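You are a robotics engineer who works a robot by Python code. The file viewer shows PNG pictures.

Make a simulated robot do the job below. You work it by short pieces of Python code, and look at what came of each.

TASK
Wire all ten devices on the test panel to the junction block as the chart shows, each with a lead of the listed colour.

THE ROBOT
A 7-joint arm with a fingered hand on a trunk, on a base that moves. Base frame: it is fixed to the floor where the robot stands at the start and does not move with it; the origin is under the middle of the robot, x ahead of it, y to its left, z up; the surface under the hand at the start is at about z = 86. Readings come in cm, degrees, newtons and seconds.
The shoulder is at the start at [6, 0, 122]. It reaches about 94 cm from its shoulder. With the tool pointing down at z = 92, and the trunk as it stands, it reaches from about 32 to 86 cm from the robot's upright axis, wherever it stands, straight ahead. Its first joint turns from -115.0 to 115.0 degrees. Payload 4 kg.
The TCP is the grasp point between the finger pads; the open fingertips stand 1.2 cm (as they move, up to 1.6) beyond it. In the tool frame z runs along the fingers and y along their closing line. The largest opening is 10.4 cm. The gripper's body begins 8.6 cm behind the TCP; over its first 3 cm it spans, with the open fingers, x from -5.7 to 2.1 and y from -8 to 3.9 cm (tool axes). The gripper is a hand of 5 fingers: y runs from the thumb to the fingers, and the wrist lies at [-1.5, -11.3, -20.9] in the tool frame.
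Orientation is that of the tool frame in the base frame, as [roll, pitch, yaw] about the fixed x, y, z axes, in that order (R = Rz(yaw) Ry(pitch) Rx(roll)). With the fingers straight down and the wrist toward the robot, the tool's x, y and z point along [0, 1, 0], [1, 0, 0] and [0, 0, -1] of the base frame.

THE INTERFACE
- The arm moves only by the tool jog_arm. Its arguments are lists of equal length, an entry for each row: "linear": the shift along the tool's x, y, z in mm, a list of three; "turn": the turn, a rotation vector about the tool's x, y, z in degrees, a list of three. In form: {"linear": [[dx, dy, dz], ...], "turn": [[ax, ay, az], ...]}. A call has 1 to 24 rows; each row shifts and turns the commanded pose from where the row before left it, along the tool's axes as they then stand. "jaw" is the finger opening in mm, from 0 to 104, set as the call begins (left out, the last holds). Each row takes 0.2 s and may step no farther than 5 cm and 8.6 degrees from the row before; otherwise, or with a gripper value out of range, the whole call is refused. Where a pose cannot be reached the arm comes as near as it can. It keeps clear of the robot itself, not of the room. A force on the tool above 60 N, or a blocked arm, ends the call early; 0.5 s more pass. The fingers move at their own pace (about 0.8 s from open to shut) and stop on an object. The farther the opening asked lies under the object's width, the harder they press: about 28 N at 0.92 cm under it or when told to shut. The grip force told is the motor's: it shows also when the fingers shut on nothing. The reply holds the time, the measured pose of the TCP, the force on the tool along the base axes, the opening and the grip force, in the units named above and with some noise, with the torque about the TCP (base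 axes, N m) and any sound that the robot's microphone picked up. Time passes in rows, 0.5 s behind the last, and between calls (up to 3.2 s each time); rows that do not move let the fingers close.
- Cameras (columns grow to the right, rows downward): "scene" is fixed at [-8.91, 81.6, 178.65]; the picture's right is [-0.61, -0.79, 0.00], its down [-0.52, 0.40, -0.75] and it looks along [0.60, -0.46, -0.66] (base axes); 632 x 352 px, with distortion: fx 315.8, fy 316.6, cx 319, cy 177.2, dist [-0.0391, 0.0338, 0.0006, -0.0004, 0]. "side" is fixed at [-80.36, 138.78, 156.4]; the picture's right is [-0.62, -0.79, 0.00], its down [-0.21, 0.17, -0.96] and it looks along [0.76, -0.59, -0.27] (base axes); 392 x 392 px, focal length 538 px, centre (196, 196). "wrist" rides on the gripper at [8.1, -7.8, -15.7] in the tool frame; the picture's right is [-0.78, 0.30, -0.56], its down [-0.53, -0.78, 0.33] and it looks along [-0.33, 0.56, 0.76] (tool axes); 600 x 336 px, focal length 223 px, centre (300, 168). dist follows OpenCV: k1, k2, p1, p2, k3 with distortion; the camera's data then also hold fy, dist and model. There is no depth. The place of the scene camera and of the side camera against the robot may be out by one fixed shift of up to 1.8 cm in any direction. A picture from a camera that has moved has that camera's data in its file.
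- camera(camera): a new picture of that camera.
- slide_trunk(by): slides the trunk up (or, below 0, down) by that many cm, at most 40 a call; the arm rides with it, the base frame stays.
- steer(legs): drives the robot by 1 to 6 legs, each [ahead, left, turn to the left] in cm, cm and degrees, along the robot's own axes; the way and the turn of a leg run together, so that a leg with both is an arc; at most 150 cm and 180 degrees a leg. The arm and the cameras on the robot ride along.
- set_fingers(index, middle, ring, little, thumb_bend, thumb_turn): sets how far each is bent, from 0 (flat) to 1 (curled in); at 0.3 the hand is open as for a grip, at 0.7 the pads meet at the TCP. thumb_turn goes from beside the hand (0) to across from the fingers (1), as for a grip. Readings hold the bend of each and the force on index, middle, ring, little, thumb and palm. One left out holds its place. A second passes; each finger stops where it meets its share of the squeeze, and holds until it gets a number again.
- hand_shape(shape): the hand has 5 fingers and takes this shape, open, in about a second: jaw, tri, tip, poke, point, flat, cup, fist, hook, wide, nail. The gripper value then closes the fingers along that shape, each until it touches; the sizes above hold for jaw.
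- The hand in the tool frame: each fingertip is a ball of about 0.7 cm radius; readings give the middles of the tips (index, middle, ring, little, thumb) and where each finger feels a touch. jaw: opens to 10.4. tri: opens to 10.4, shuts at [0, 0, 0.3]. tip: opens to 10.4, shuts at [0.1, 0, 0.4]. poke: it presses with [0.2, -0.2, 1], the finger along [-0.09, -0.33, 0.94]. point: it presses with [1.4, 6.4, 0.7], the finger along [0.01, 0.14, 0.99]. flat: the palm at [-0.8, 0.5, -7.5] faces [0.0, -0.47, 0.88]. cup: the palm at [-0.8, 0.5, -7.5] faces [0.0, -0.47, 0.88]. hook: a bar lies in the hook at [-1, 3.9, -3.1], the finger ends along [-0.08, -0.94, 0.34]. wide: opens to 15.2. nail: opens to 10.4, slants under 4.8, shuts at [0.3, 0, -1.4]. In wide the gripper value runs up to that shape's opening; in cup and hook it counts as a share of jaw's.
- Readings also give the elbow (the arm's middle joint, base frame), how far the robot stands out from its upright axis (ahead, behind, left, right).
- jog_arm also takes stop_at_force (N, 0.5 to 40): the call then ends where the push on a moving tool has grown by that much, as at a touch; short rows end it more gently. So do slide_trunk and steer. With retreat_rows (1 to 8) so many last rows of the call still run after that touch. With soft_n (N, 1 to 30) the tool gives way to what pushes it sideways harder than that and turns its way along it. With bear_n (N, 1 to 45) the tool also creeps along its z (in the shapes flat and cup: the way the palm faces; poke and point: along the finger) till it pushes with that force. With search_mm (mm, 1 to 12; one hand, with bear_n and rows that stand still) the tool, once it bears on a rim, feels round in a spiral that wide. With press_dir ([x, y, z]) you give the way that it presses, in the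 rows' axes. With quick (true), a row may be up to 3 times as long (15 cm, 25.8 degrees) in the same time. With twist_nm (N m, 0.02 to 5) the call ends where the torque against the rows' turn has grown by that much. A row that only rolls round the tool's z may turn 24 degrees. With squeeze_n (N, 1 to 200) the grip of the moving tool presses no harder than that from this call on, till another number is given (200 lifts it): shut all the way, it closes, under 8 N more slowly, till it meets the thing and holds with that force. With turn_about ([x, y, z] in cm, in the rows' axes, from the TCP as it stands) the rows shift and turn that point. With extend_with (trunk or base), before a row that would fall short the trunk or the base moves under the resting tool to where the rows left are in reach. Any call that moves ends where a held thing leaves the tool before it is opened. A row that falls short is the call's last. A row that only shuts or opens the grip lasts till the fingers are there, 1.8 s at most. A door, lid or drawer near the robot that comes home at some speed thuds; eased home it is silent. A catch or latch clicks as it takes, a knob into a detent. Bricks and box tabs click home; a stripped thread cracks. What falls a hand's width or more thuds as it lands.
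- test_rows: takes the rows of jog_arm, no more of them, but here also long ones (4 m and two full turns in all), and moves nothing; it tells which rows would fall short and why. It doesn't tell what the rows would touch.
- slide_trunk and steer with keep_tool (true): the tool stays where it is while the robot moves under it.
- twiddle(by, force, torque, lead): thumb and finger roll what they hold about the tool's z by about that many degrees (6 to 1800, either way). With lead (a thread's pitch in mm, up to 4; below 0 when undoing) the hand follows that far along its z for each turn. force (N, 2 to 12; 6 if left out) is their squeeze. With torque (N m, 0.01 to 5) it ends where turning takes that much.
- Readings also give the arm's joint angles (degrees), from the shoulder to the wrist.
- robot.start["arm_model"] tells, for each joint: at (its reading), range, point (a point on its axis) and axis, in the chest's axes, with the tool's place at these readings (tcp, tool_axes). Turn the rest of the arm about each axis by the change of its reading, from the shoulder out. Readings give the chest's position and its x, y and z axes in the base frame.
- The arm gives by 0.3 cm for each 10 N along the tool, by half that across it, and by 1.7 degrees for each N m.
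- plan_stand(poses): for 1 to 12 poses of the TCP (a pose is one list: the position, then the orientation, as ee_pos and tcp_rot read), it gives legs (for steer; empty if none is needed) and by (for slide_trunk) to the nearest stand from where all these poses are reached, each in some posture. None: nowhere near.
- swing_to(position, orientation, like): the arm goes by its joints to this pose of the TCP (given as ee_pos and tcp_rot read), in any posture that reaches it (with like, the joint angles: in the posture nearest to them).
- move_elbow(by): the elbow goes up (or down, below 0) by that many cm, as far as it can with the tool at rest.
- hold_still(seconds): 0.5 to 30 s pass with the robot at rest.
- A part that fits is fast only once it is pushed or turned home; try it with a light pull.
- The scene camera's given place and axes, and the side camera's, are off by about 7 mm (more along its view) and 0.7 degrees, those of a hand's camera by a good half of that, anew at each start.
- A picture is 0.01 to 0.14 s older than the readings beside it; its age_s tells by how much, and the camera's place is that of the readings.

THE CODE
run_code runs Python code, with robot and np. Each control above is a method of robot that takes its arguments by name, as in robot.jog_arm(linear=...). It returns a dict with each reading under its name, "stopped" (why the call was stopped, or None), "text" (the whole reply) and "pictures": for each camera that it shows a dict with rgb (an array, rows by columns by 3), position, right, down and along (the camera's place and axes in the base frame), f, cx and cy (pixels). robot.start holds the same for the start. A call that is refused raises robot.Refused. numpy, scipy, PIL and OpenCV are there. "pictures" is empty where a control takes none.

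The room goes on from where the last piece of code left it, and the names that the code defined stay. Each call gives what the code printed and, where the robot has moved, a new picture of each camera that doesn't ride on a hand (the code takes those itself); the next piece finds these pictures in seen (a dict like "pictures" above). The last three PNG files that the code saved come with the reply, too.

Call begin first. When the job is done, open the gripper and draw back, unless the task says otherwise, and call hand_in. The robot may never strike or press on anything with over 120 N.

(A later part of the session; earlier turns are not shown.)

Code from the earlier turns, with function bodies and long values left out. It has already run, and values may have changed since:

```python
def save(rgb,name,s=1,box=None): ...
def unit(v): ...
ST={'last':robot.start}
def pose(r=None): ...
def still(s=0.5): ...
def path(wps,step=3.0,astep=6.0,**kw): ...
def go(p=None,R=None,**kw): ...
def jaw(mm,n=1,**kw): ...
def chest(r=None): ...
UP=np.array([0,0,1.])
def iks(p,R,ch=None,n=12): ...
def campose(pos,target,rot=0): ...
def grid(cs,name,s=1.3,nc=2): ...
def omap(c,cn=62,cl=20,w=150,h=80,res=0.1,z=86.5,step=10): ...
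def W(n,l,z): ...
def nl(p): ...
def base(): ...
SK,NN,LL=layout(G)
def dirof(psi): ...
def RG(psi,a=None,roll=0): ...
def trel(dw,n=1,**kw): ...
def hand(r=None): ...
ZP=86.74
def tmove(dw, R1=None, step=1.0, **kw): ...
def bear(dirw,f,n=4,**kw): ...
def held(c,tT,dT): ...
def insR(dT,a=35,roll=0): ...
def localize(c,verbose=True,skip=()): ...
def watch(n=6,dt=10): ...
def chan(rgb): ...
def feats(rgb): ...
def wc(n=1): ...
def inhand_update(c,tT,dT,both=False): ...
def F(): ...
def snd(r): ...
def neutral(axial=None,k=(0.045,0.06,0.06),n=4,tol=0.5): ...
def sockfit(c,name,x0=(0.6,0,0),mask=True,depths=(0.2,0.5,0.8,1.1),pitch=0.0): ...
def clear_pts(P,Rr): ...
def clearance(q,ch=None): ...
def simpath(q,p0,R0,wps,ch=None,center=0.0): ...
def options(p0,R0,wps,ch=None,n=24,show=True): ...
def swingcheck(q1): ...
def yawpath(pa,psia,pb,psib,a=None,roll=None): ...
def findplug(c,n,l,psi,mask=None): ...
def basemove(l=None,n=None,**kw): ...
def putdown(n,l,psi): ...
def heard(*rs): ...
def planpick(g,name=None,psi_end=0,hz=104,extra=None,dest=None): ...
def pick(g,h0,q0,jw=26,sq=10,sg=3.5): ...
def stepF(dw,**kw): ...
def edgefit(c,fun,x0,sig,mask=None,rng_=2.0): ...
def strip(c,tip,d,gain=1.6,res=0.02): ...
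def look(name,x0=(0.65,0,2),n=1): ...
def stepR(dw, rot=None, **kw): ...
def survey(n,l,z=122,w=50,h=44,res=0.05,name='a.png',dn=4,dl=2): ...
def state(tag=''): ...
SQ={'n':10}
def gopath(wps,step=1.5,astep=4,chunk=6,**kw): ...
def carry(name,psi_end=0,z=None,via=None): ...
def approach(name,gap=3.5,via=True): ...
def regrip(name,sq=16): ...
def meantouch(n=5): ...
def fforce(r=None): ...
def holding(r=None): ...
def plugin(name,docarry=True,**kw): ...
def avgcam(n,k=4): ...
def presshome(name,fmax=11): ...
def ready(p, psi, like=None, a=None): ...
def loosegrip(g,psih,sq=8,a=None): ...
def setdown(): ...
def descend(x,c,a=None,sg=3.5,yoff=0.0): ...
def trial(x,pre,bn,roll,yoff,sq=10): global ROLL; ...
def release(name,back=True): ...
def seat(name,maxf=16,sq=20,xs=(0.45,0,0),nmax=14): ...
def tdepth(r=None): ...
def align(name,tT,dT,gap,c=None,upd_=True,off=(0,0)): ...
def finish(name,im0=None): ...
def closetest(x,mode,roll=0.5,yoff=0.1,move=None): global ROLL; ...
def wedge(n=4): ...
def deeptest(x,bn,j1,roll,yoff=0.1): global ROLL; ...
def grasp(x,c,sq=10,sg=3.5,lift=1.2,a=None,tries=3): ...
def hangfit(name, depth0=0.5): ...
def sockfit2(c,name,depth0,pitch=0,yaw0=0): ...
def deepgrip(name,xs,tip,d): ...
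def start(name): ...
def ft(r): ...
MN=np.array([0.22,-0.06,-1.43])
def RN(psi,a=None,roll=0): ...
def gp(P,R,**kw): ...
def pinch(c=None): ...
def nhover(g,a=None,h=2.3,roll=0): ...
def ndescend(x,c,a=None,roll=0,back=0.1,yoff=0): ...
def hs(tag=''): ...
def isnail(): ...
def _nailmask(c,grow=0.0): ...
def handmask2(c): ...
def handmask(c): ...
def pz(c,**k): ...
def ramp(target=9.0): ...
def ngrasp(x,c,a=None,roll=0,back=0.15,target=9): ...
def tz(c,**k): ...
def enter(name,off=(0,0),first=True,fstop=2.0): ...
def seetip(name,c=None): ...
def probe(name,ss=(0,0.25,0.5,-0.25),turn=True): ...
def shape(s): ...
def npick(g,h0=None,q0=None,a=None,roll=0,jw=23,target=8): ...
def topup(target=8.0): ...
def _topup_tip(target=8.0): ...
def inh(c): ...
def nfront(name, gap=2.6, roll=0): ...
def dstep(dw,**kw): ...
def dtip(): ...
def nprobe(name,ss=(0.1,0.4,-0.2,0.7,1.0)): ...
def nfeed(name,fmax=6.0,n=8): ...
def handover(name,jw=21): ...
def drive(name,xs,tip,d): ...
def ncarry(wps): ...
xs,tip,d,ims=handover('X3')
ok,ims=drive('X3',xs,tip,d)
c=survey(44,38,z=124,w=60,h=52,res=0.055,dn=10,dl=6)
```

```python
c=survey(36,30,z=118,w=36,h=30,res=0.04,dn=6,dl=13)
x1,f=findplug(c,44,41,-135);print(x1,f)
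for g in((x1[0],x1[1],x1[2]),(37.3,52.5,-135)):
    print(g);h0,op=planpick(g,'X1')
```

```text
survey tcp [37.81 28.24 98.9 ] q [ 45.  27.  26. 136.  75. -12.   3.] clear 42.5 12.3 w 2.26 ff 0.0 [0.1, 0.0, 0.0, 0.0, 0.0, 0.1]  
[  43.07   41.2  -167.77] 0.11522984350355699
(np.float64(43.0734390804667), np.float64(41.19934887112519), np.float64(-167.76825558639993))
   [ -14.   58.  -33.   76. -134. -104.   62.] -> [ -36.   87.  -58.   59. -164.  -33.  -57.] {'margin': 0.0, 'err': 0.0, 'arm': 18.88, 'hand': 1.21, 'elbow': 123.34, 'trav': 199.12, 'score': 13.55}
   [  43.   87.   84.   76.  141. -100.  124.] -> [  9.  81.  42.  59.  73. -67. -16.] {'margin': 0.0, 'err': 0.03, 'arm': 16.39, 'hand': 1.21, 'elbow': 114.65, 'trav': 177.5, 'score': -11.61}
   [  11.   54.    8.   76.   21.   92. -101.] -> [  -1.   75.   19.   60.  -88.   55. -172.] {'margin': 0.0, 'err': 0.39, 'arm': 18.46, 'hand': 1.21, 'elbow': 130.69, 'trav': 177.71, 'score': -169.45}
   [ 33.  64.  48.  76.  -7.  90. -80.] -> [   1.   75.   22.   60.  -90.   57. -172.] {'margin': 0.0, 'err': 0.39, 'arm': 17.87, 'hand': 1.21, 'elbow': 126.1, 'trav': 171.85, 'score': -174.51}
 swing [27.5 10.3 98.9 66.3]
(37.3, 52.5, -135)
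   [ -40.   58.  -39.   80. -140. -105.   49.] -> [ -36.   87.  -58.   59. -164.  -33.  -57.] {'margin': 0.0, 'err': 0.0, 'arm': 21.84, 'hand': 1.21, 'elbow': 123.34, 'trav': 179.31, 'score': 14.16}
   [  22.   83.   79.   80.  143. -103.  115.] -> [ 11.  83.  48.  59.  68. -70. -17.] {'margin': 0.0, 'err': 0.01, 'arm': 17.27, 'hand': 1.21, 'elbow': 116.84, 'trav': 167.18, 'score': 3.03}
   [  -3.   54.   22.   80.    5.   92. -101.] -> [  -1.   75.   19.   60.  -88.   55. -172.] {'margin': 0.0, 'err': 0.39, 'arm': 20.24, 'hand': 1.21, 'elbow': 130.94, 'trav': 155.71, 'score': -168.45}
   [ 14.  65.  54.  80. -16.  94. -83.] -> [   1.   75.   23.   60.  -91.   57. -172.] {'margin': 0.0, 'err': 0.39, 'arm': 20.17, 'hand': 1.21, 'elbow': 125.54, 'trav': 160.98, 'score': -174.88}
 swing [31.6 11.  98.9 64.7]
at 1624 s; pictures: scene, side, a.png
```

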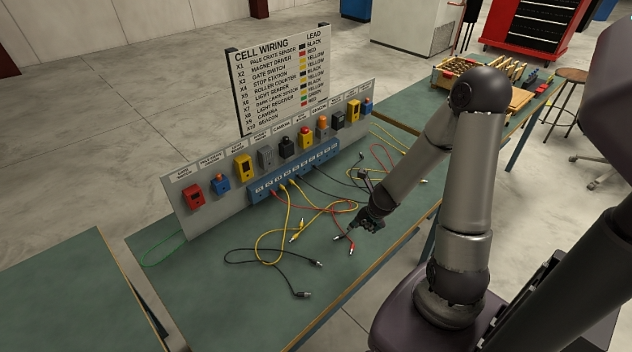

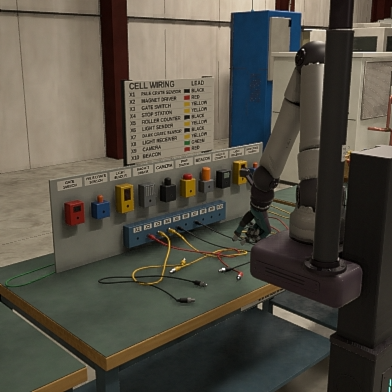

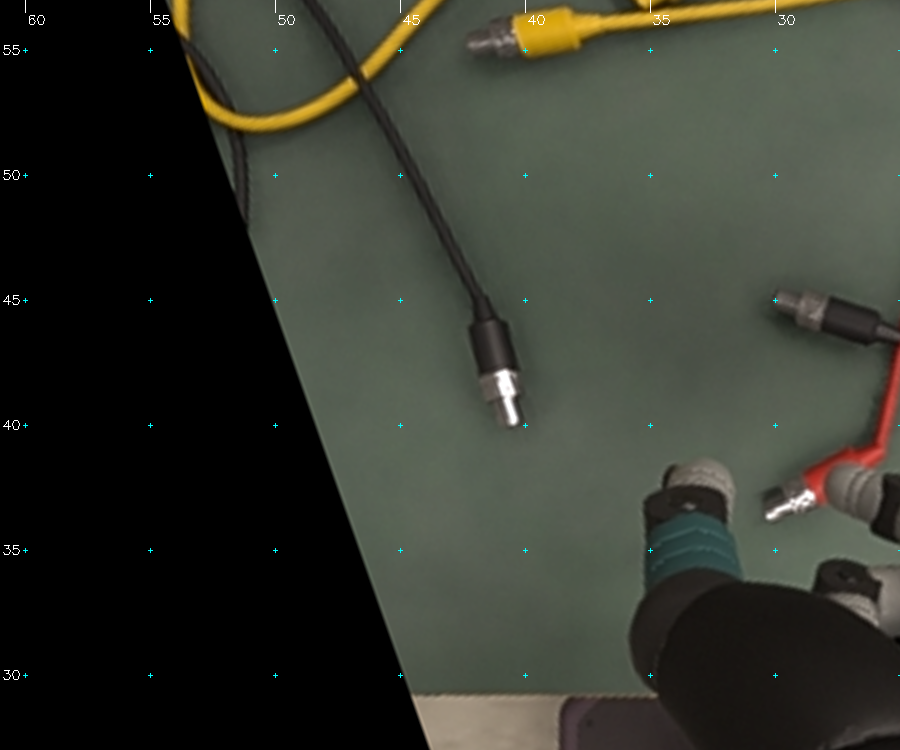

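```python
def chat(n,l,dz=0):
    cp,cR=chest();b=base();return (cp+NN*(n-b[0])+LL*(l-b[1])+UP*dz,cR)
def nplan(g,name,ch=None,show=True,n=24,a=None):
    psi=g[2];Q=lambda P,ps:(W(*P)-RN(ps,a)@MN,RN(ps,a))
    h0=W(min(g[0],56),g[1],104);s=nl(SK[name]);mid=(min(g[0],62),g[1],max(95,s[2]-6));dest=(68,s[1],s[2]+2.5)
    k=int(max(1,np.ceil(abs(psi)/45)))
    wps=[Q((g[0],g[1],95),psi),Q((g[0],g[1],ZP),psi),Q(mid,psi)]+[Q(np.array(mid)+(np.array(dest)-mid)*i/k,psi*(1-i/k)) for i in range(1,k+1)]+[Q((74.6,s[1],s[2]),0)]
    op=options(h0,RG(psi),wps,ch,n=n,show=False)
    for s_ in op[:2 if show else 0]: print('  ',s_['q0'].round(0),'->',s_['q'].round(0),{k:round(float(v),1) for k,v in s_.items() if k not in('q','q0')})
    return h0,op
for psi in(192,-168):
    for bn,bl in((-2.7,38),(-2.7,55),(-2.7,22)):
        print(psi,bn,bl);nplan((43.07,41.2,psi),'X1',chat(bn,bl))
```

```text
192 -2.7 38
   [ 35.  67.  53.  75. -12.  90. -76.] -> [  9.  85.  46.  52.  74. -69. -25.] {'margin': 31.3, 'err': 0.0, 'arm': 18.6, 'hand': 0.0, 'elbow': 124.9, 'trav': 206.7, 'score': 46.9}
   [ -14.   59.  -33.   75. -134. -104.   62.] -> [-33.  89. -58.  53.  19.  39. 118.] {'margin': 17.8, 'err': 0.0, 'arm': 20.6, 'hand': 0.0, 'elbow': 122.1, 'trav': 224.2, 'score': 29.4}
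192 -2.7 55
   [ 44.  68.  44.  64. -15. 104. -93.] -> [ 25.  83.  44.  55.  71. -57. -32.] {'margin': 17.5, 'err': 0.0, 'arm': 19.8, 'hand': 0.0, 'elbow': 124.6, 'trav': 208.8, 'score': 32.7}
   [  29.   60.   13.   64.    6.  103. -108.] -> [ 33.  99.  79.  55.  41. -73. -43.] {'margin': 19.1, 'err': 0.0, 'arm': 19.6, 'hand': 0.0, 'elbow': 116.3, 'trav': 234.5, 'score': 23.1}
192 -2.7 22
   [ 18.  69.  55.  73.  -8.  81. -64.] -> [-14.  91.  42.  31.  85. -76. -28.] {'margin': 28.8, 'err': 0.0, 'arm': 18.7, 'hand': 0.0, 'elbow': 121.3, 'trav': 220.3, 'score': 39.5}
   [ -27.   58.  -27.   73. -126.  -98.   78.] -> [-38.  96. -65.  31.  22.  61. 130.] {'margin': 23.5, 'err': 0.0, 'arm': 20.4, 'hand': 0.0, 'elbow': 118.2, 'trav': 244.3, 'score': 29.8}
-168 -2.7 38
   [ -13.   58.  -31.   75. -135. -103.   63.] -> [ -33.   89.  -56.   52. -164.  -39.  -60.] {'margin': 0.0, 'err': 0.0, 'arm': 18.1, 'hand': 0.0, 'elbow': 122.6, 'trav': 190.7, 'score': 12.9}
   [  43.   88.   84.   75.  141. -100.  124.] -> [  8.  84.  45.  52.  75. -69. -24.] {'margin': 0.0, 'err': 0.0, 'arm': 15.8, 'hand': 0.0, 'elbow': 114.1, 'trav': 180.8, 'score': -10.3}
-168 -2.7 55
   [  26.   60.    8.   64.   10.  103. -111.] -> [  15.   76.   19.   57.  -89.   45. -172.] {'margin': 0.0, 'err': 0.6, 'arm': 17.8, 'hand': 0.0, 'elbow': 128.6, 'trav': 194.9, 'score': -297.1}
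   [ 42.  66.  40.  64. -11. 103. -95.] -> [  15.   76.   19.   57.  -89.   45. -172.] {'margin': 0.0, 'err': 0.6, 'arm': 18.0, 'hand': 0.0, 'elbow': 125.4, 'trav': 181.2, 'score': -300.5}
-168 -2.7 22
   [ -26.   58.  -25.   73. -127.  -97.   79.] -> [ -38.   95.  -60.   31. -164.  -60.  -48.] {'margin': 0.0, 'err': 0.2, 'arm': 18.1, 'hand': 0.0, 'elbow': 117.2, 'trav': 224.4, 'score': -94.4}
   [ 26.  91.  89.  73. 138. -91. 138.] -> [-17.  89.  29.  31.  98. -72. -28.] {'margin': 0.0, 'err': 0.2, 'arm': 15.0, 'hand': 0.0, 'elbow': 112.0, 'trav': 220.5, 'score': -117.4}
at 1624 s; pictures: none, as the robot has not moved
```

```python
g=(43.07,41.2,192)
tmove(UP*6,step=2)
h0,op=nplan(g,'X1');print(swingcheck(op[0]['q0']))
print(npick(g,h0,op[0]['q0']))
```

```text
[ 36.  68.  55.  76. -13.  90. -75.] -> [  8.  84.  43.  53.  76. -68. -24.] {'margin': 31.0, 'err': 0.0, 'arm': 18.6, 'hand': 0.0, 'elbow': 124.4, 'trav': 207.8, 'score': 46.0}
   [ -14.   58.  -33.   76. -134. -103.   62.] -> [-33.  89. -58.  53.  20.  39. 118.] {'margin': 18.0, 'err': 0.0, 'arm': 20.6, 'hand': 0.0, 'elbow': 122.1, 'trav': 225.0, 'score': 29.6}
(np.float64(27.658882533952635), np.float64(15.300593354778417), np.float64(103.99942531177211), np.float64(53.053251135066276))
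over tcp [43.96 41.54 93.64] q [ 35.  76.  51.  75. -19.  79. -81.] clear 25.0 8.4 w 2.36 ff 0.0 [0.0, 0.0, 0.0, 0.0, 0.0, 0.0]  
plug [ 43.06  41.27 193.82] 0.111
touch [43.28 41.11 86.82] stopped in row 8: th [0.1, 0.0, 0.0, 0.0, 0.7, 0.0] [None, None, None, None, [-0.22, -2.16, -0.71]]
  bear z [43.24 41.11 86.77] w 2.25 ff 0.1 [0.6, 0.1, 0.0, 0.1, 0.8, 0.0] touch [[-0.28, 2.28, -0.76], None, None, None, [-0.24, -2.1, -0.75]] F [ 0.5 -0.1  2.1]  
  shut z [43.22 41.16 86.83] w 0.94 ff 4.6 [8.2, 0.0, 0.0, 0.0, 6.4, 0.0] touch [[0.21, 0.75, -1.19], None, None, None, [0.3, -0.92, -1.51]] F [0.2 0.4 2.6]  
  lift z [43.05 41.04 87.55] w 0.78 ff 8.0 [7.7, 0.1, 0.0, 0.0, 7.7, 0.1] touch [[0.28, 0.61, -1.34], None, None, None, [0.36, -0.92, -1.42]] F [ 0.1 -0.2 -0. ]  
  in hand [ 3.11 -0.22  0.32] [ 0.86 -0.02  0.5 ] [-0.13 -0.09 -1.07] [-0.01  0.    0.  ]
True
at 1649 s; pictures: scene, side, a.png
```

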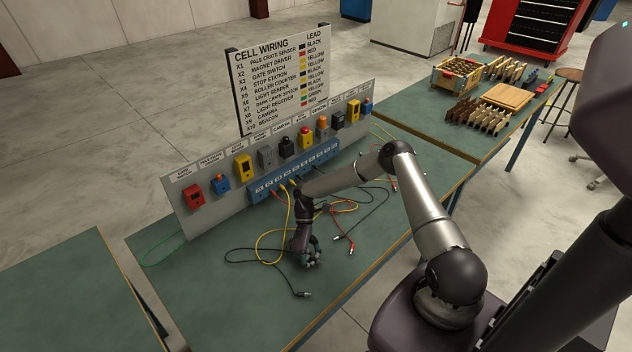

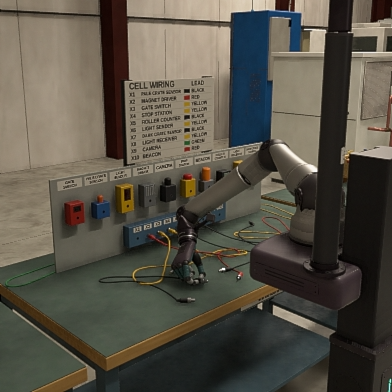

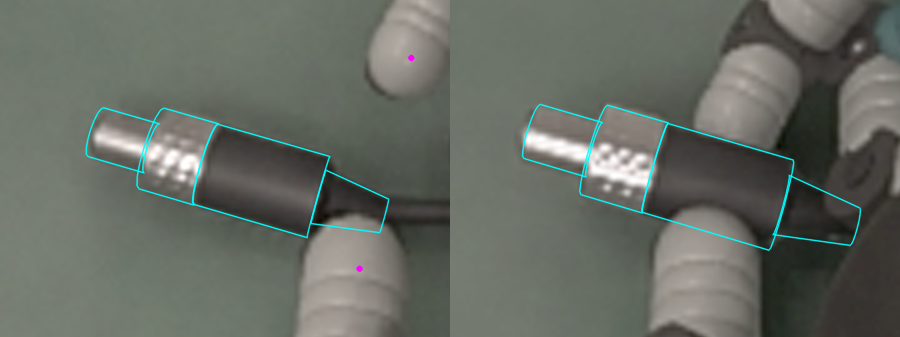

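```python
def nstart(name,**kw):
    im0=nfront(name,**kw)
    if im0 is None: return False
    ok,ims=nprobe(name);ims=[im0]+ims
    if ok:
        ok,i2=nfeed(name,fmax=7,n=6);ims+=i2
    grid(ims,'a.png',1,3);print('started',ok);return ok
if ncarry([((43,41,96),193),((49,40,97),144),((55,39,97),96),((61,38,97),48),((68,38,95),0)]):
    ok=nstart('X1');state()
```

```text
carry z [43.06 40.97 96.04] w 0.78 ff 7.6 [7.6, 0.0, 0.1, 0.0, 7.7, 0.0] touch [[0.31, 0.66, -1.39], None, None, None, [0.29, -0.93, -1.41]] F [ 0.8  0.1 -0.9]  
 carry z [48.97 39.98 97.05] w 0.78 ff 8.1 [7.8, 0.1, 0.1, 0.0, 7.9, 0.1] touch [[0.32, 0.59, -1.32], None, None, None, [0.24, -0.81, -1.36]] F [-0.2 -0.4  0.1]  
 carry z [54.97 38.98 96.84] w 0.78 ff 7.4 [7.8, 0.0, 0.1, 0.1, 7.8, 0.1] touch [[0.27, 0.62, -1.33], None, None, None, [0.29, -0.87, -1.45]] F [-0.1  0.1  0.7]  
 carry z [61.   38.06 97.02] w 0.78 ff 7.8 [7.7, 0.0, 0.0, 0.1, 7.7, 0.0] touch [[0.33, 0.51, -1.32], None, None, None, [0.31, -0.91, -1.37]] F [-0.1 -0.3  0. ]  
 carry z [68.05 37.95 95.22] w 0.78 ff 7.8 [7.6, 0.0, 0.0, 0.0, 7.5, 0.1] touch [[0.27, 0.59, -1.3], None, None, None, [0.33, -0.78, -1.46]] F [ 0.6  0.2 -1.3]  
  front: tip [-3.32  0.13 -0.12] yaw 1.1 F [ 0.1  0.3 -0.4] 5.7
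 loc [('X1', 0.93), ('sender', 0.92)] shift [0.05 0.13 0.01] res 0.1
  front: tip [-2.62  0.03  0.02] yaw 0.5 F [-0.1  0.4 -0.3] 5.7
  probe 0.1 steps 3 tip [ 0.01 -0.02 -0.09] yaw 0.9 F [-3.16 -0.41 -0.45] 9.2 0.86
  probe 0.4 steps 3 tip [ 0.02 -0.17 -0.36] yaw -0.9 F [-3.    0.32 -0.62] 10.3 0.75
  probe -0.2 steps 2 tip [-0.07  0.04  0.18] yaw -3.5 F [-1.25 -0.18 -0.61] 5.7 0.77
  probe 0.7 steps 3 tip [ 0.09 -0.26 -0.63] yaw -1.0 F [-2.77  0.76  0.07] 12.4 0.78
  probe 1.0 steps 2 tip [-0.1  -0.34 -0.91] yaw -0.8 F [-2.5   0.31 -0.08] 11.2 0.76
started False
 tcp [74.03 37.47 89.37] q [  9.  84.  43.  56.  76. -69. -20.] clear 19.0 1.3 w 0.79 ff 4.6 [6.9, 0.0, 0.0, 0.0, 6.8, 0.1]
at 1700 s; pictures: scene, side, a.png
```

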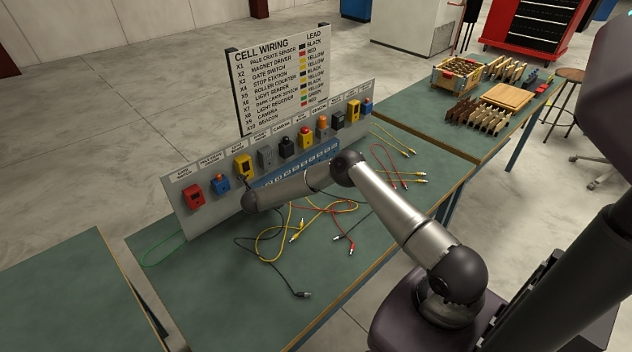

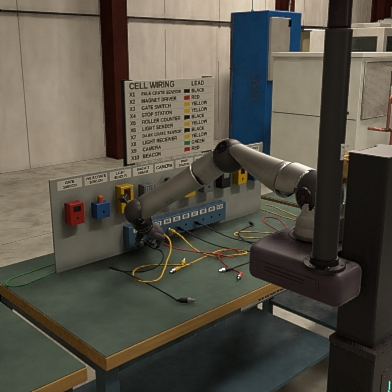

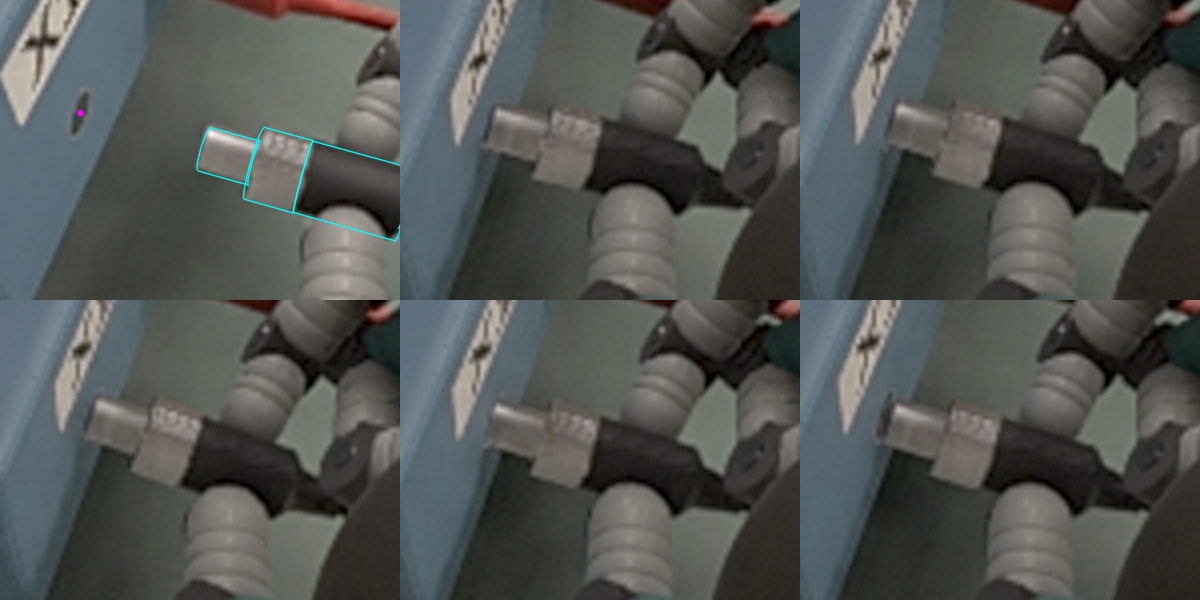

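```python
trel(NN*-2.2+UP*0.8+LL*0.3,4)
im0=nfront('X1')
ok,ims=nprobe('X1',(0.55,0.7,0.4,0.85,0.25));grid([im0]+ims,'a.png',1,3);print(ok)
```

```text
  front: tip [-3.28  0.13  0.01] yaw -0.8 F [ 0.3 -0.3 -0.4] 6.8
 loc [('X1', 0.91), ('sender', 0.92)] shift [-0.06  0.08 -0.01] res 0.3
  front: tip [-2.54 -0.07  0.04] yaw -0.3 F [ 0.1  0.2 -0.2] 6.8
  probe 0.55 steps 4 tip [ 0.16 -0.25 -0.5 ] yaw -0.6 F [-3.07 -0.06 -0.75] 10.1 0.84
  probe 0.7 steps 4 tip [ 0.25 -0.11 -0.63] yaw 2.6 F [-2.49  0.51 -0.33] 11.7 0.71
True
at 1717 s; pictures: scene, side, a.png
```

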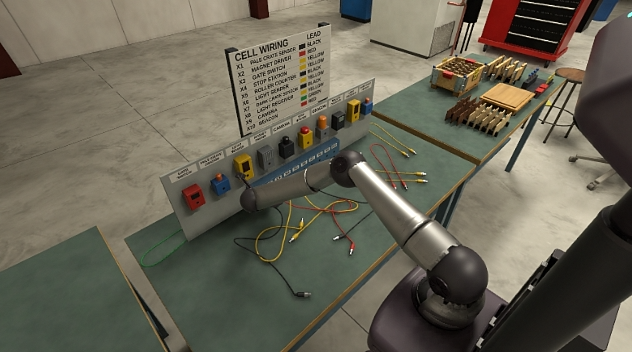

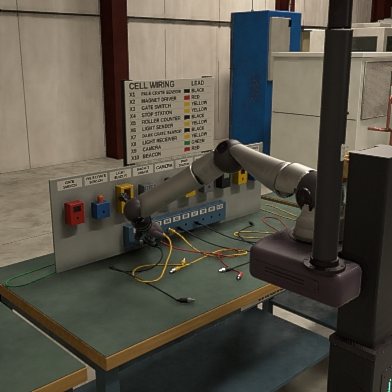

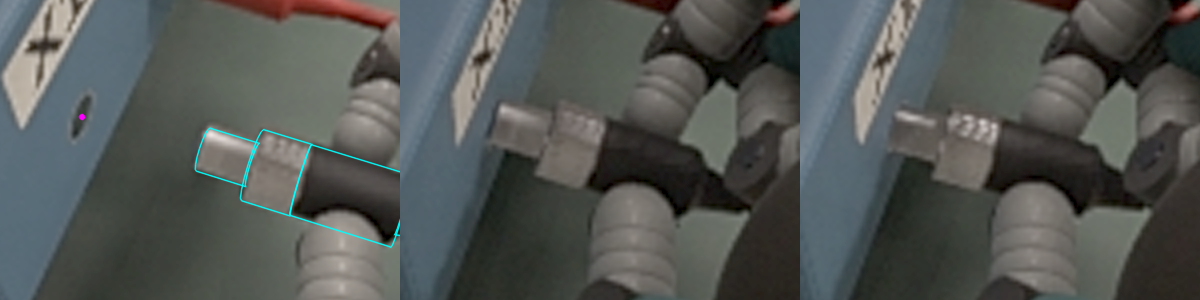

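```python
ok,i2=nfeed('X1',fmax=7,n=8);grid(i2,'a.png',1.3,1);print(ok)
```

```text
feed: pinch [-3.03 -0.32 -0.56] tip [ 0.34 -0.09 -0.53] yaw 2.6 F [-4.58  0.8  -0.27] 13.8 0.7 
  feed: pinch [-2.9  -0.29 -0.46] tip [ 0.41 -0.   -0.43] yaw 3.6 F [-5.41 -0.15 -0.55] 12.9 0.73 
  feed: pinch [-2.77 -0.25 -0.35] tip [ 0.53  0.02 -0.33] yaw 4.3 F [-6.14 -0.74 -0.99] 12.4 0.72 
True
at 1720 s; pictures: scene, side, a.png
```

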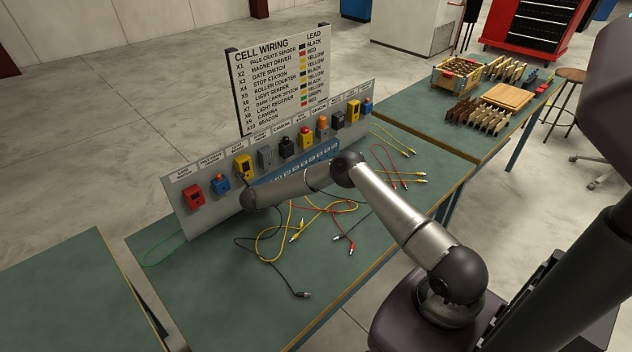

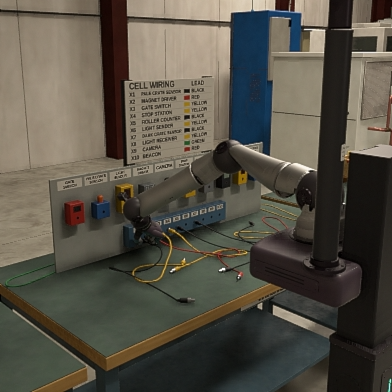

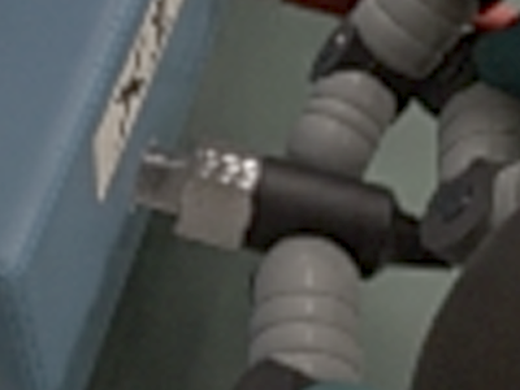

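```python
ok,i2=nfeed('X1',fmax=8.5,n=1);ok,i3=nfeed('X1',fmax=8.5,n=1)
xs,tip,d,ims=handover('X1');save(np.hstack(ims),'a.png');grid(i2+i3,'b.png',1,2)
```

```text
feed: pinch [-2.64 -0.26 -0.26] tip [ 0.63  0.03 -0.25] yaw 5.4 F [-6.09 -0.67 -1.6 ] 11.4 0.72 
  feed: pinch [-2.51 -0.3  -0.18] tip [ 0.67  0.06 -0.28] yaw 6.4 F [-8.07 -0.57 -0.6 ] 12.7 0.73 
   hang: views [ 0.49 -0.03  3.86] [ 0.56 -0.1   4.24] pitch 1.2 yaw 4.4 -> [ 0.51 -0.02  4.39]
at 1735 s; pictures: scene, side, a.png, b.png
```

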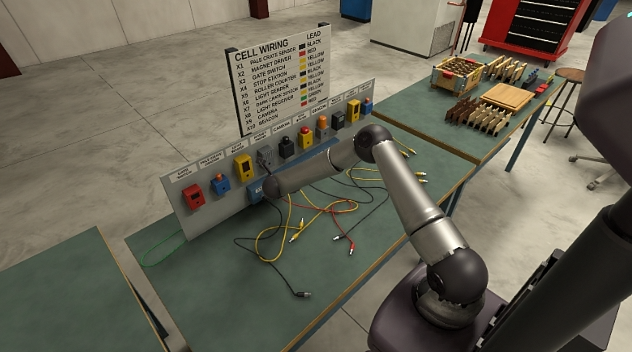

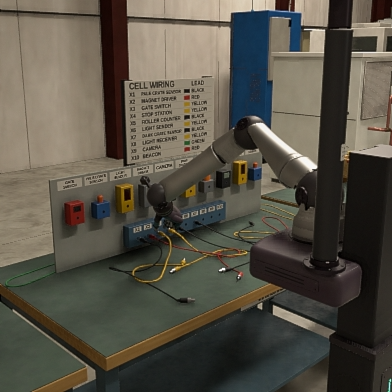

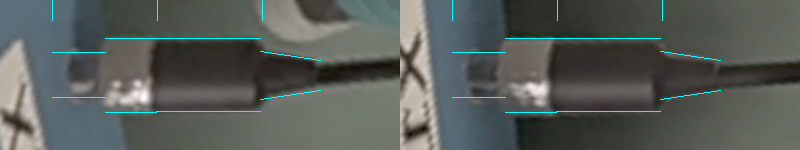

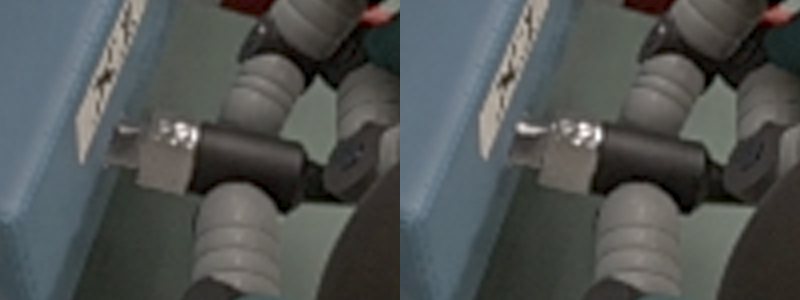

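```python
def withpitch(name,xs,d,pmin=4.0):
    pt=max(np.degrees(np.arcsin(d[2])),pmin);d2=unit(dirof(xs[2])+UP*np.tan(np.radians(pt)));return SK[name]+d2*xs[0],d2
tip,d=withpitch('X1',xs,d)
ok,ims=drive('X1',xs,tip,d)
if ims: save(ims[0],'a.png')
print(ok);state()
```

```text
deep grip w 1.41 [10.5, 0.0, 0.1, 0.0, 9.7, 0.0] (array([0.14, 0.14]), array([0.38, 0.09])) [-0.98 -0.52  0.19]
   seen [ 0.66 -0.04 -1.57] pinch [-2.8  -0.17 -0.24] | push 0.24 [-7.39 -0.53  0.23] 18.0  
   seen [ 0.68 -0.03 -1.19] pinch [-2.75 -0.11 -0.1 ] | push 0.24 [-9.89  0.04  0.26] 19.3  
   seen [ 0.79 -0.04  0.1 ] pinch [-2.58 -0.2  -0.17] | push 0.24 [-12.93  -0.12  -0.1 ] 19.3  
   seen [ 0.81  0.01 -0.67] pinch [-2.57 -0.05  0.  ] | push 0.24 [-10.32  -0.03  -0.88] 19.0 snap 
   seen [ 1.14 -0.02 -0.67] pinch [-2.27 -0.06  0.03] | push 0.2 [-13.81  -0.06  -0.78] 19.3  
 released; depth fit [ 1.12  0.02 -0.9 ]   
True
 tcp [72.   37.86 94.71] q [ 12.  75.  43.  69.  74. -70. -11.] clear 22.3 4.9 w 2.53 ff 0.1 [0.1, 0.0, 0.0, 0.1, 0.1, 0.0]
at 1759 s; pictures: scene, side, b.png, a.png
```

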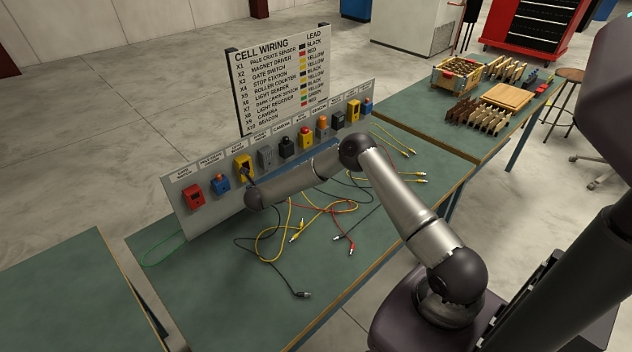

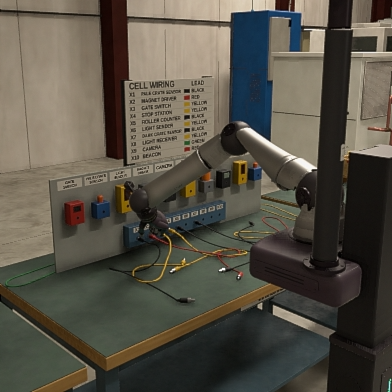

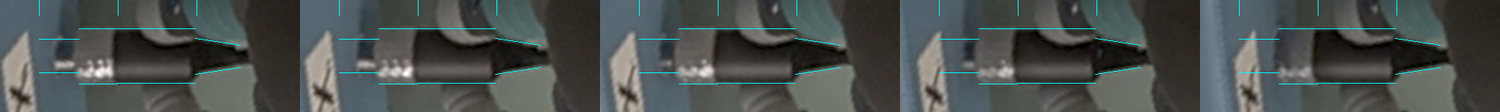

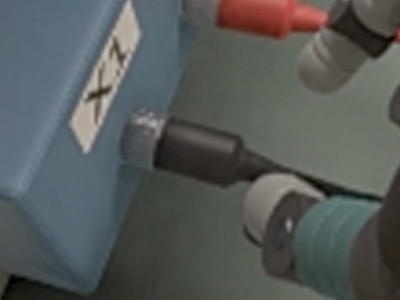

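```python
go(W(55,38,108),RG(0),step=2.5)
basemove(l=72,n=-2)
p,R=campose(W(76,80,122),W(86,66,86),0)
print(nl(p));
for rot in(0,30,60,90,-30,-60,-90,180):
    p,R=campose(W(80,79,124),W(86,66,86),rot);o=iks(p,R,n=10)
    o=[x for x in o if x[1]>8];print(rot,nl(p).round(1),[(x[0].round(0).tolist(),np.round(clearance(x[0])[:2],1).tolist(),round(x[2][2])) for x in o[:2]])
```

```text
base [ -1.94  72.21   0.16 121.83] None
[ 78.94  75.9  103.39]
0 [ 81.5  75.9 105. ] [([10.0, 76.0, 59.0, 42.0, 88.0, -67.0, -47.0], [21.7, 2.0], 130), ([-26.0, 77.0, -63.0, 42.0, 41.0, 51.0, 95.0], [25.8, 2.0], 129)]
30 [ 83.2  76.2 105.2] [([-2.0, 82.0, 55.0, 24.0, 86.0, -76.0, -23.0], [21.6, 3.3], 127), ([-21.0, 82.0, -53.0, 24.0, 17.0, 64.0, 141.0], [24.8, 3.3], 127)]
60 [ 84.9  75.7 105.6] []
90 [ 86.   74.4 106.3] []
-30 [ 80.1  74.8 105.2] [([16.0, 78.0, 68.0, 42.0, 92.0, -65.0, -86.0], [21.1, -0.4], 129), ([-24.0, 85.0, -88.0, 42.0, -98.0, -63.0, -131.0], [23.3, -0.4], 125)]
-60 [ 79.4  73.2 105.6] [([11.0, 82.0, 79.0, 21.0, 96.0, -72.0, -133.0], [18.8, -2.9], 126), ([2.0, 74.0, 3.0, 21.0, -7.0, 63.0, 38.0], [20.1, -2.9], 132)]
-90 [ 79.6  71.5 106.2] []
180 [ 84.2  70.  107.5] []
at 1763 s; pictures: scene, side
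```

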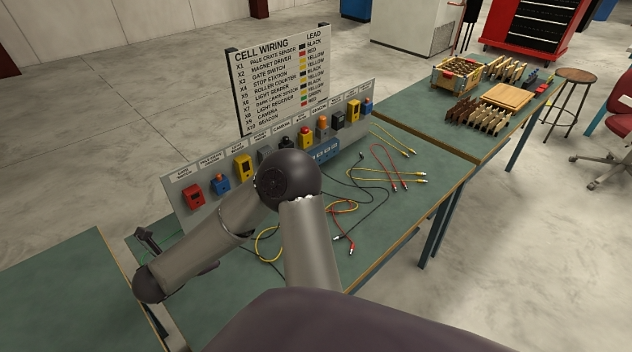

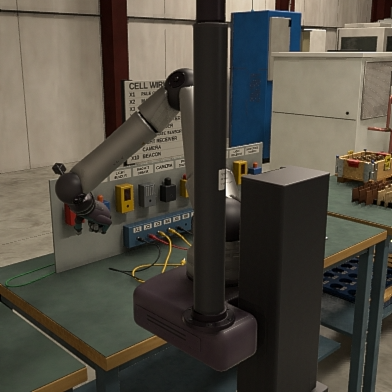

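```python
basemove(l=80,n=-1)
q=np.array(ST['last']['joint angles']);p0,R0=pose()
wps=[(W(70,79,104),RG(0)),(W(86,79,103),RG(0,40))]
s=simpath(q,p0,R0,wps);print(s)
if s['err']<0.05 and s['hand']>4:
    path(wps,step=2);still();state();c=wc(3);save(c['rgb'],'b.png',1.7);save(omap(c,84,62,56,36,0.05,86.4,5),'a.png')
```

```text
base [ -1.01  80.     0.17 121.83] None
{'q': array([  2.61,  82.15,  46.04,  31.45,  78.1 , -65.59, -36.38]), 'margin': np.float64(29.452396929496853), 'err': np.float64(0.0003518028136736392), 'arm': np.float64(22.89594388632112), 'hand': np.float64(5.731479063913623), 'elbow': np.float64(126.58385716062025), 'trav': np.float64(79.44760307050315)}
 tcp [ 86.09  79.03 102.97] q [  2.  82.  45.  31.  79. -66. -36.] clear 22.9 5.8 w 2.53 ff 0.1 [0.0, 0.0, 0.1, 0.0, 0.0, 0.0]
at 1769 s; pictures: scene, side, b.png, a.png
```

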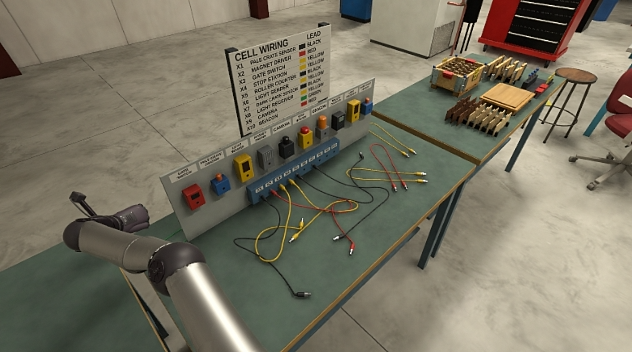

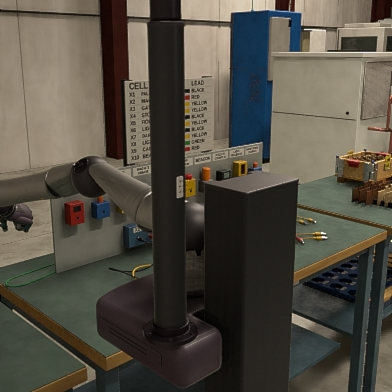

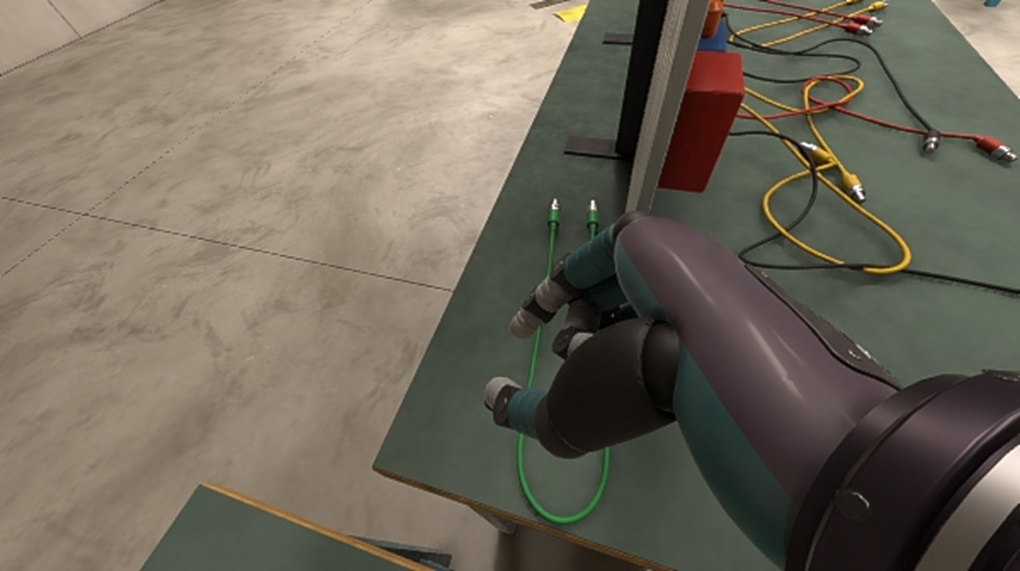

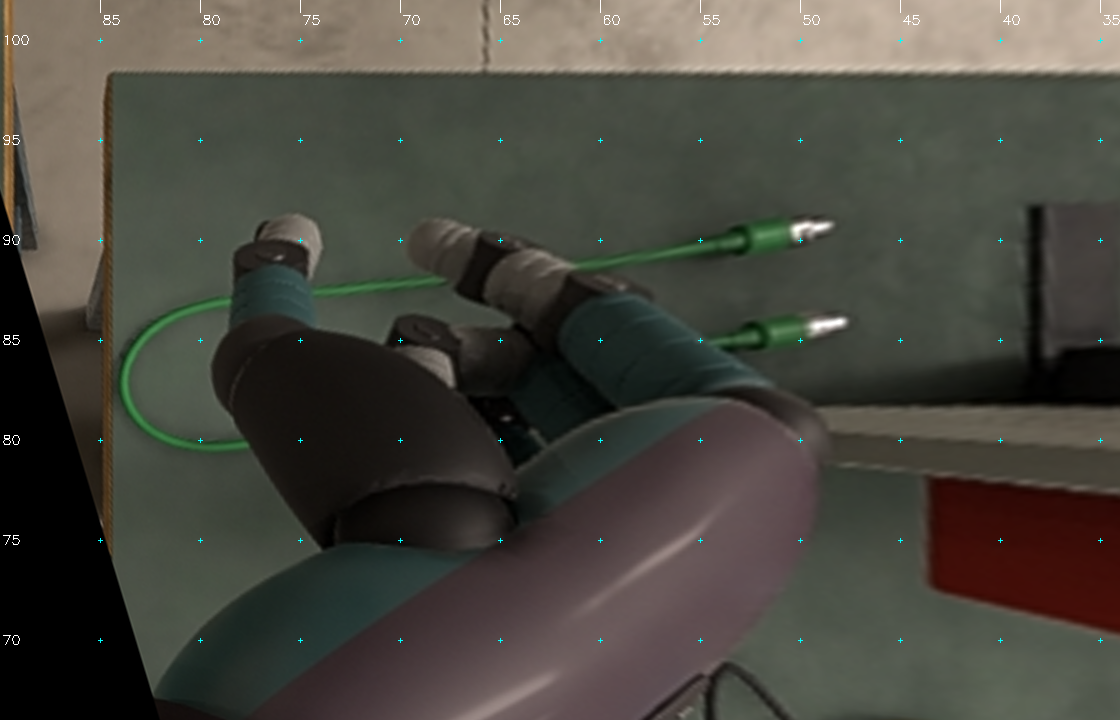

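```python
q=np.array(ST['last']['joint angles']);p0,R0=pose()
Rc_=RG(90,8)
wps=[(W(74,79,103),RG(0,25)),(W(74,79,101),RG(45,15)),(W(78,78,96),Rc_)]
s=simpath(q,p0,R0,wps+[(W(79.7,78,87),Rc_),(W(60,77,88),Rc_),(W(40,75,88),Rc_)]);print(s)
if s['err']<0.05:
    path(wps,step=2);jaw(30);still();state();c=wc(3);save(c['rgb'],'b.png',1.7);save(omap(c,82,76,24,20,0.025,86.22,2),'a.png')
```

```text
{'q': array([ 77.09,  79.05,  52.95, 131.66,  24.92, -37.  , -86.54]), 'margin': np.float64(13.468781639868354), 'err': np.float64(0.0009976722693250412), 'arm': np.float64(16.84007050487395), 'hand': np.float64(2.7603735630170005), 'elbow': np.float64(119.36012199525338), 'trav': np.float64(262.22074471009915)}
 tcp [78.07 78.01 96.07] q [  31.   84.   66.   55.  101.  -38. -153.] clear 19.3 3.7 w 3.07 ff 0.1 [0.1, 0.0, 0.0, 0.0, 0.0, 0.1]
at 1776 s; pictures: scene, side, b.png, a.png
```

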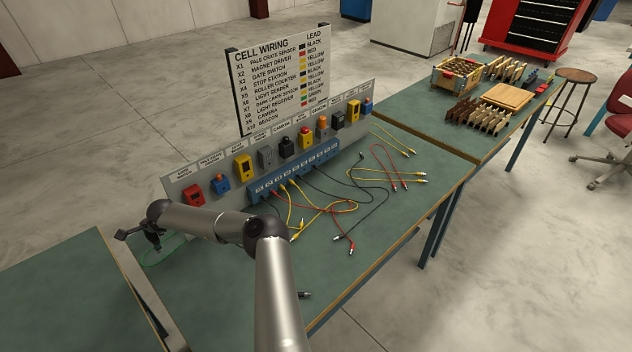

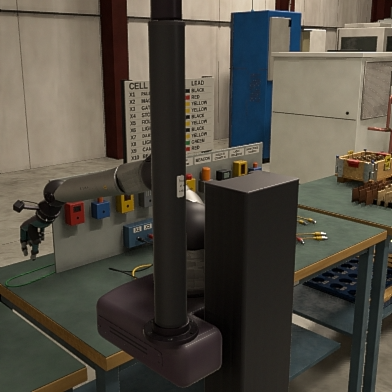

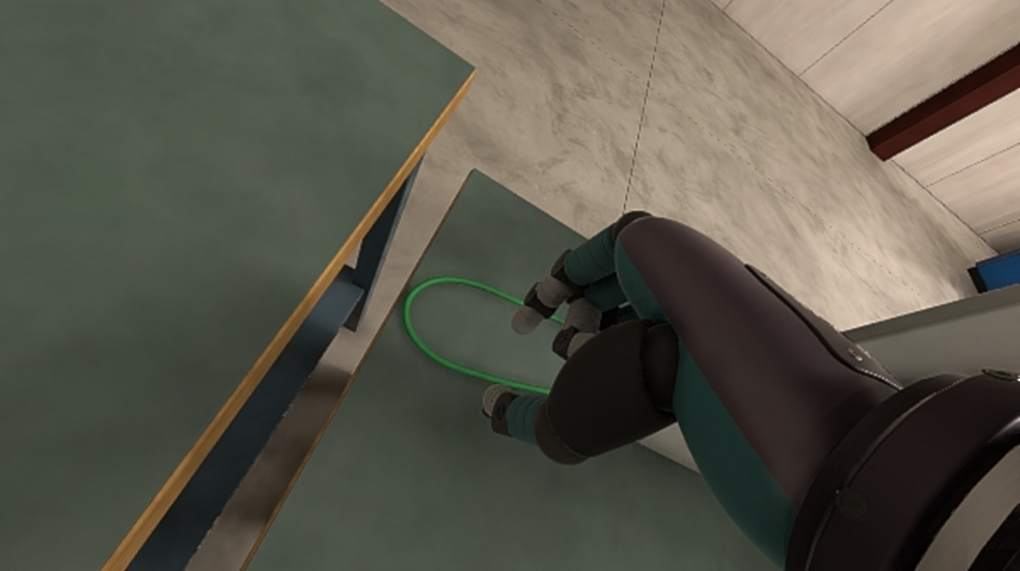

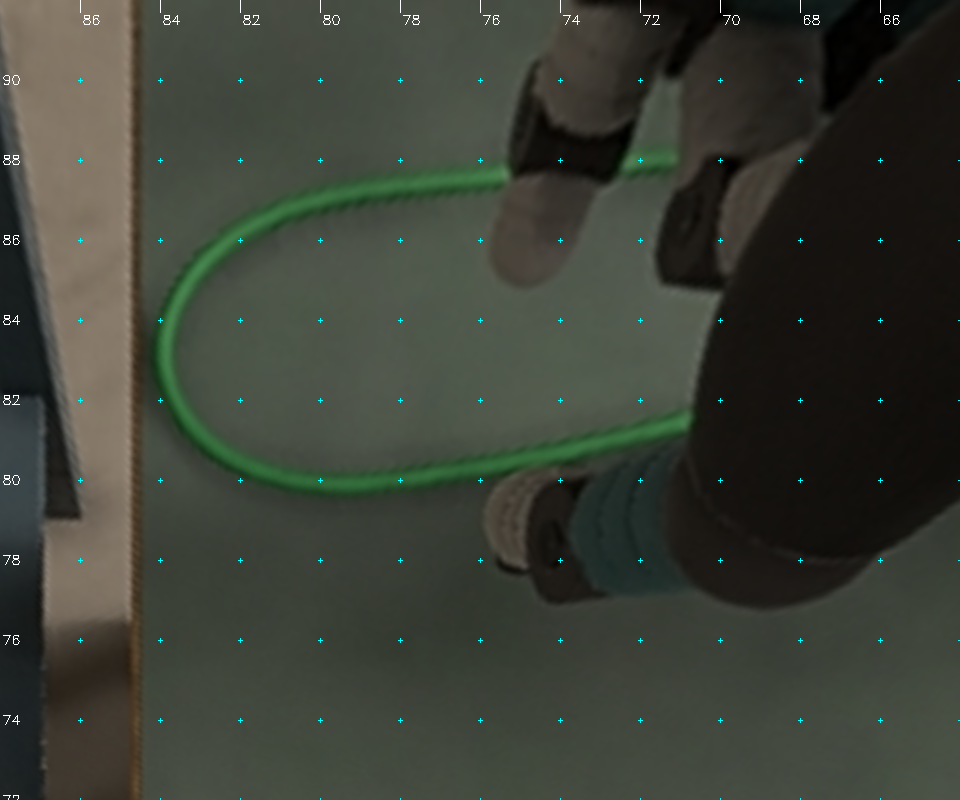

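```python
jaw(20,2);p,R=c['tool']
tmove(W(79.85,79.2,88.5)-p,step=1,stop_at_force=4)
r=tmove(UP*-2.2,step=0.2,stop_at_force=3);print(nl(pose()[0]),r['stopped'])
bear(-UP,4,6);hand();bear(-UP,4,10,jaw=0,squeeze_n=10);SQ['n']=10;hand()
c1=wc(1);tmove(UP*1.5,step=0.4);still();hand();c2=wc(2)
save(np.hstack([tz(c,gain=1.7,half=60,s=4.5) for c in(c1,c2)]),'a.png')
```

```text
[79.58 79.25 87.31] stopped in row 8: the force on the tool changed by as much as was asked; the commanded pose now lies on the row's line, as far along as the tool got
  w 2.05 ff 0.0 [0.1, 0.0, 0.1, 0.0, 4.5, 0.0] tips [0.06, 1.66, 0.42] [-0.96, -0.39, -4.72] [0.03, -1.81, 0.29] F [-0.52  0.14  3.49] 
  w 0.0 ff 10.0 [0.1, 0.1, 0.0, 0.1, 0.0, 0.0] tips [0.39, 0.4, 0.41] [-0.86, -0.35, -5.85] [0.03, -0.49, 0.21] F [-0.91 -1.05  3.37] 
  w 0.0 ff 9.8 [0.0, 0.0, 0.1, 0.1, 0.1, 0.0] tips [0.15, 0.15, 0.35] [-0.86, -0.35, -5.85] [-0.19, -0.36, 0.19] F [-0.12 -0.24 -0.16]
at 1790 s; pictures: scene, side, a.png
```

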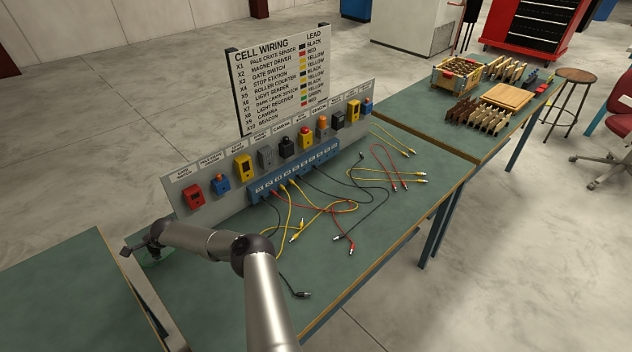

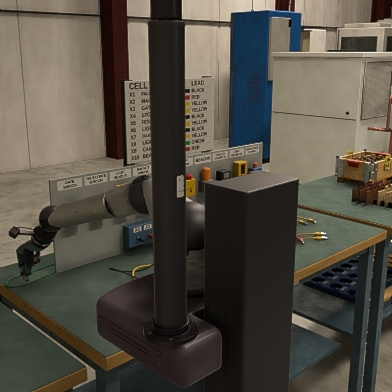

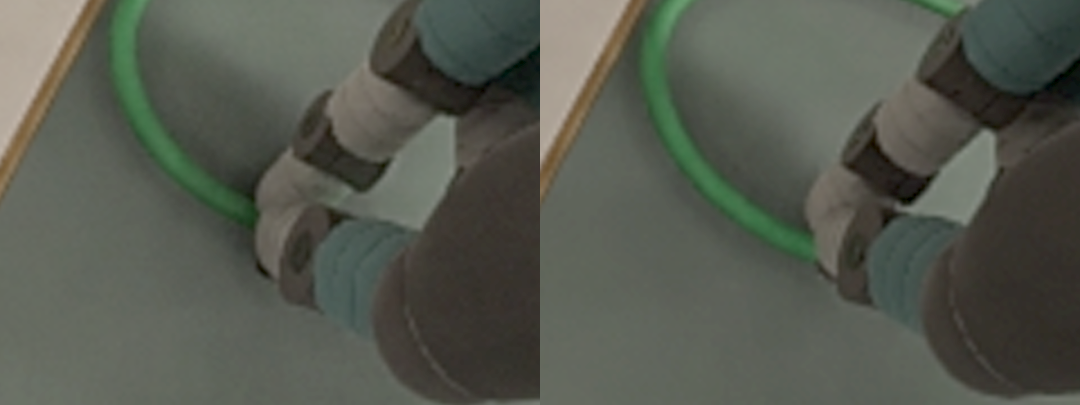

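```python
tmove(UP*1.5);shape('nail');jaw(16,4);still();c=wc(2);p,R=c['tool']
im0=omap(c,81,79,10,8,0.02,86.22,1)
tmove(W(79.85,79.2,88)-pinch(c),step=1,stop_at_force=4)
r=tmove(UP*-2.2,step=0.2,stop_at_force=3);hs('touch')
bear(-UP,3,6);hs('bear');bear(-UP,3,10,jaw=0,squeeze_n=5);SQ['n']=5;hs('shut')
c1=wc(1);tmove(UP*1.5,step=0.4);still();hs('lift');c2=wc(2)
save(np.hstack([tz(c,gain=1.7,half=60,s=4.5) for c in(c1,c2)]),'a.png');save(im0,'b.png')
```

```text
touch z [79.74 79.25 86.76] w 1.67 ff 0.0 [0.5, 0.1, 0.0, 0.0, 0.3, 0.1] touch [[0.24, 1.46, -0.7], None, None, None, None] F [0.6 0.2 0.8]  stopped in row 9: the for
bear z [79.75 79.23 86.78] w 1.6 ff 0.0 [1.1, 0.0, 0.0, 0.1, 1.3, 0.0] touch [[0.2, 1.47, -0.69], None, None, None, [-0.06, -1.14, -0.67]] F [-0.4  0.2  3.1]  
shut z [79.68 79.14 86.74] w 0.0 ff 5.6 [0.8, 0.0, 0.0, 0.0, 2.9, 0.0] touch [[0.32, 0.32, -0.79], None, None, None, [-0.24, -0.61, -0.77]] F [-0.2 -0.3  3.2]  
lift z [79.79 79.19 88.18] w 0.0 ff 2.6 [0.0, 0.0, 0.0, 0.1, 0.0, 0.1] touch None F [ 0.3 -0.3 -0. ]
at 1805 s; pictures: scene, side, a.png, b.png
```

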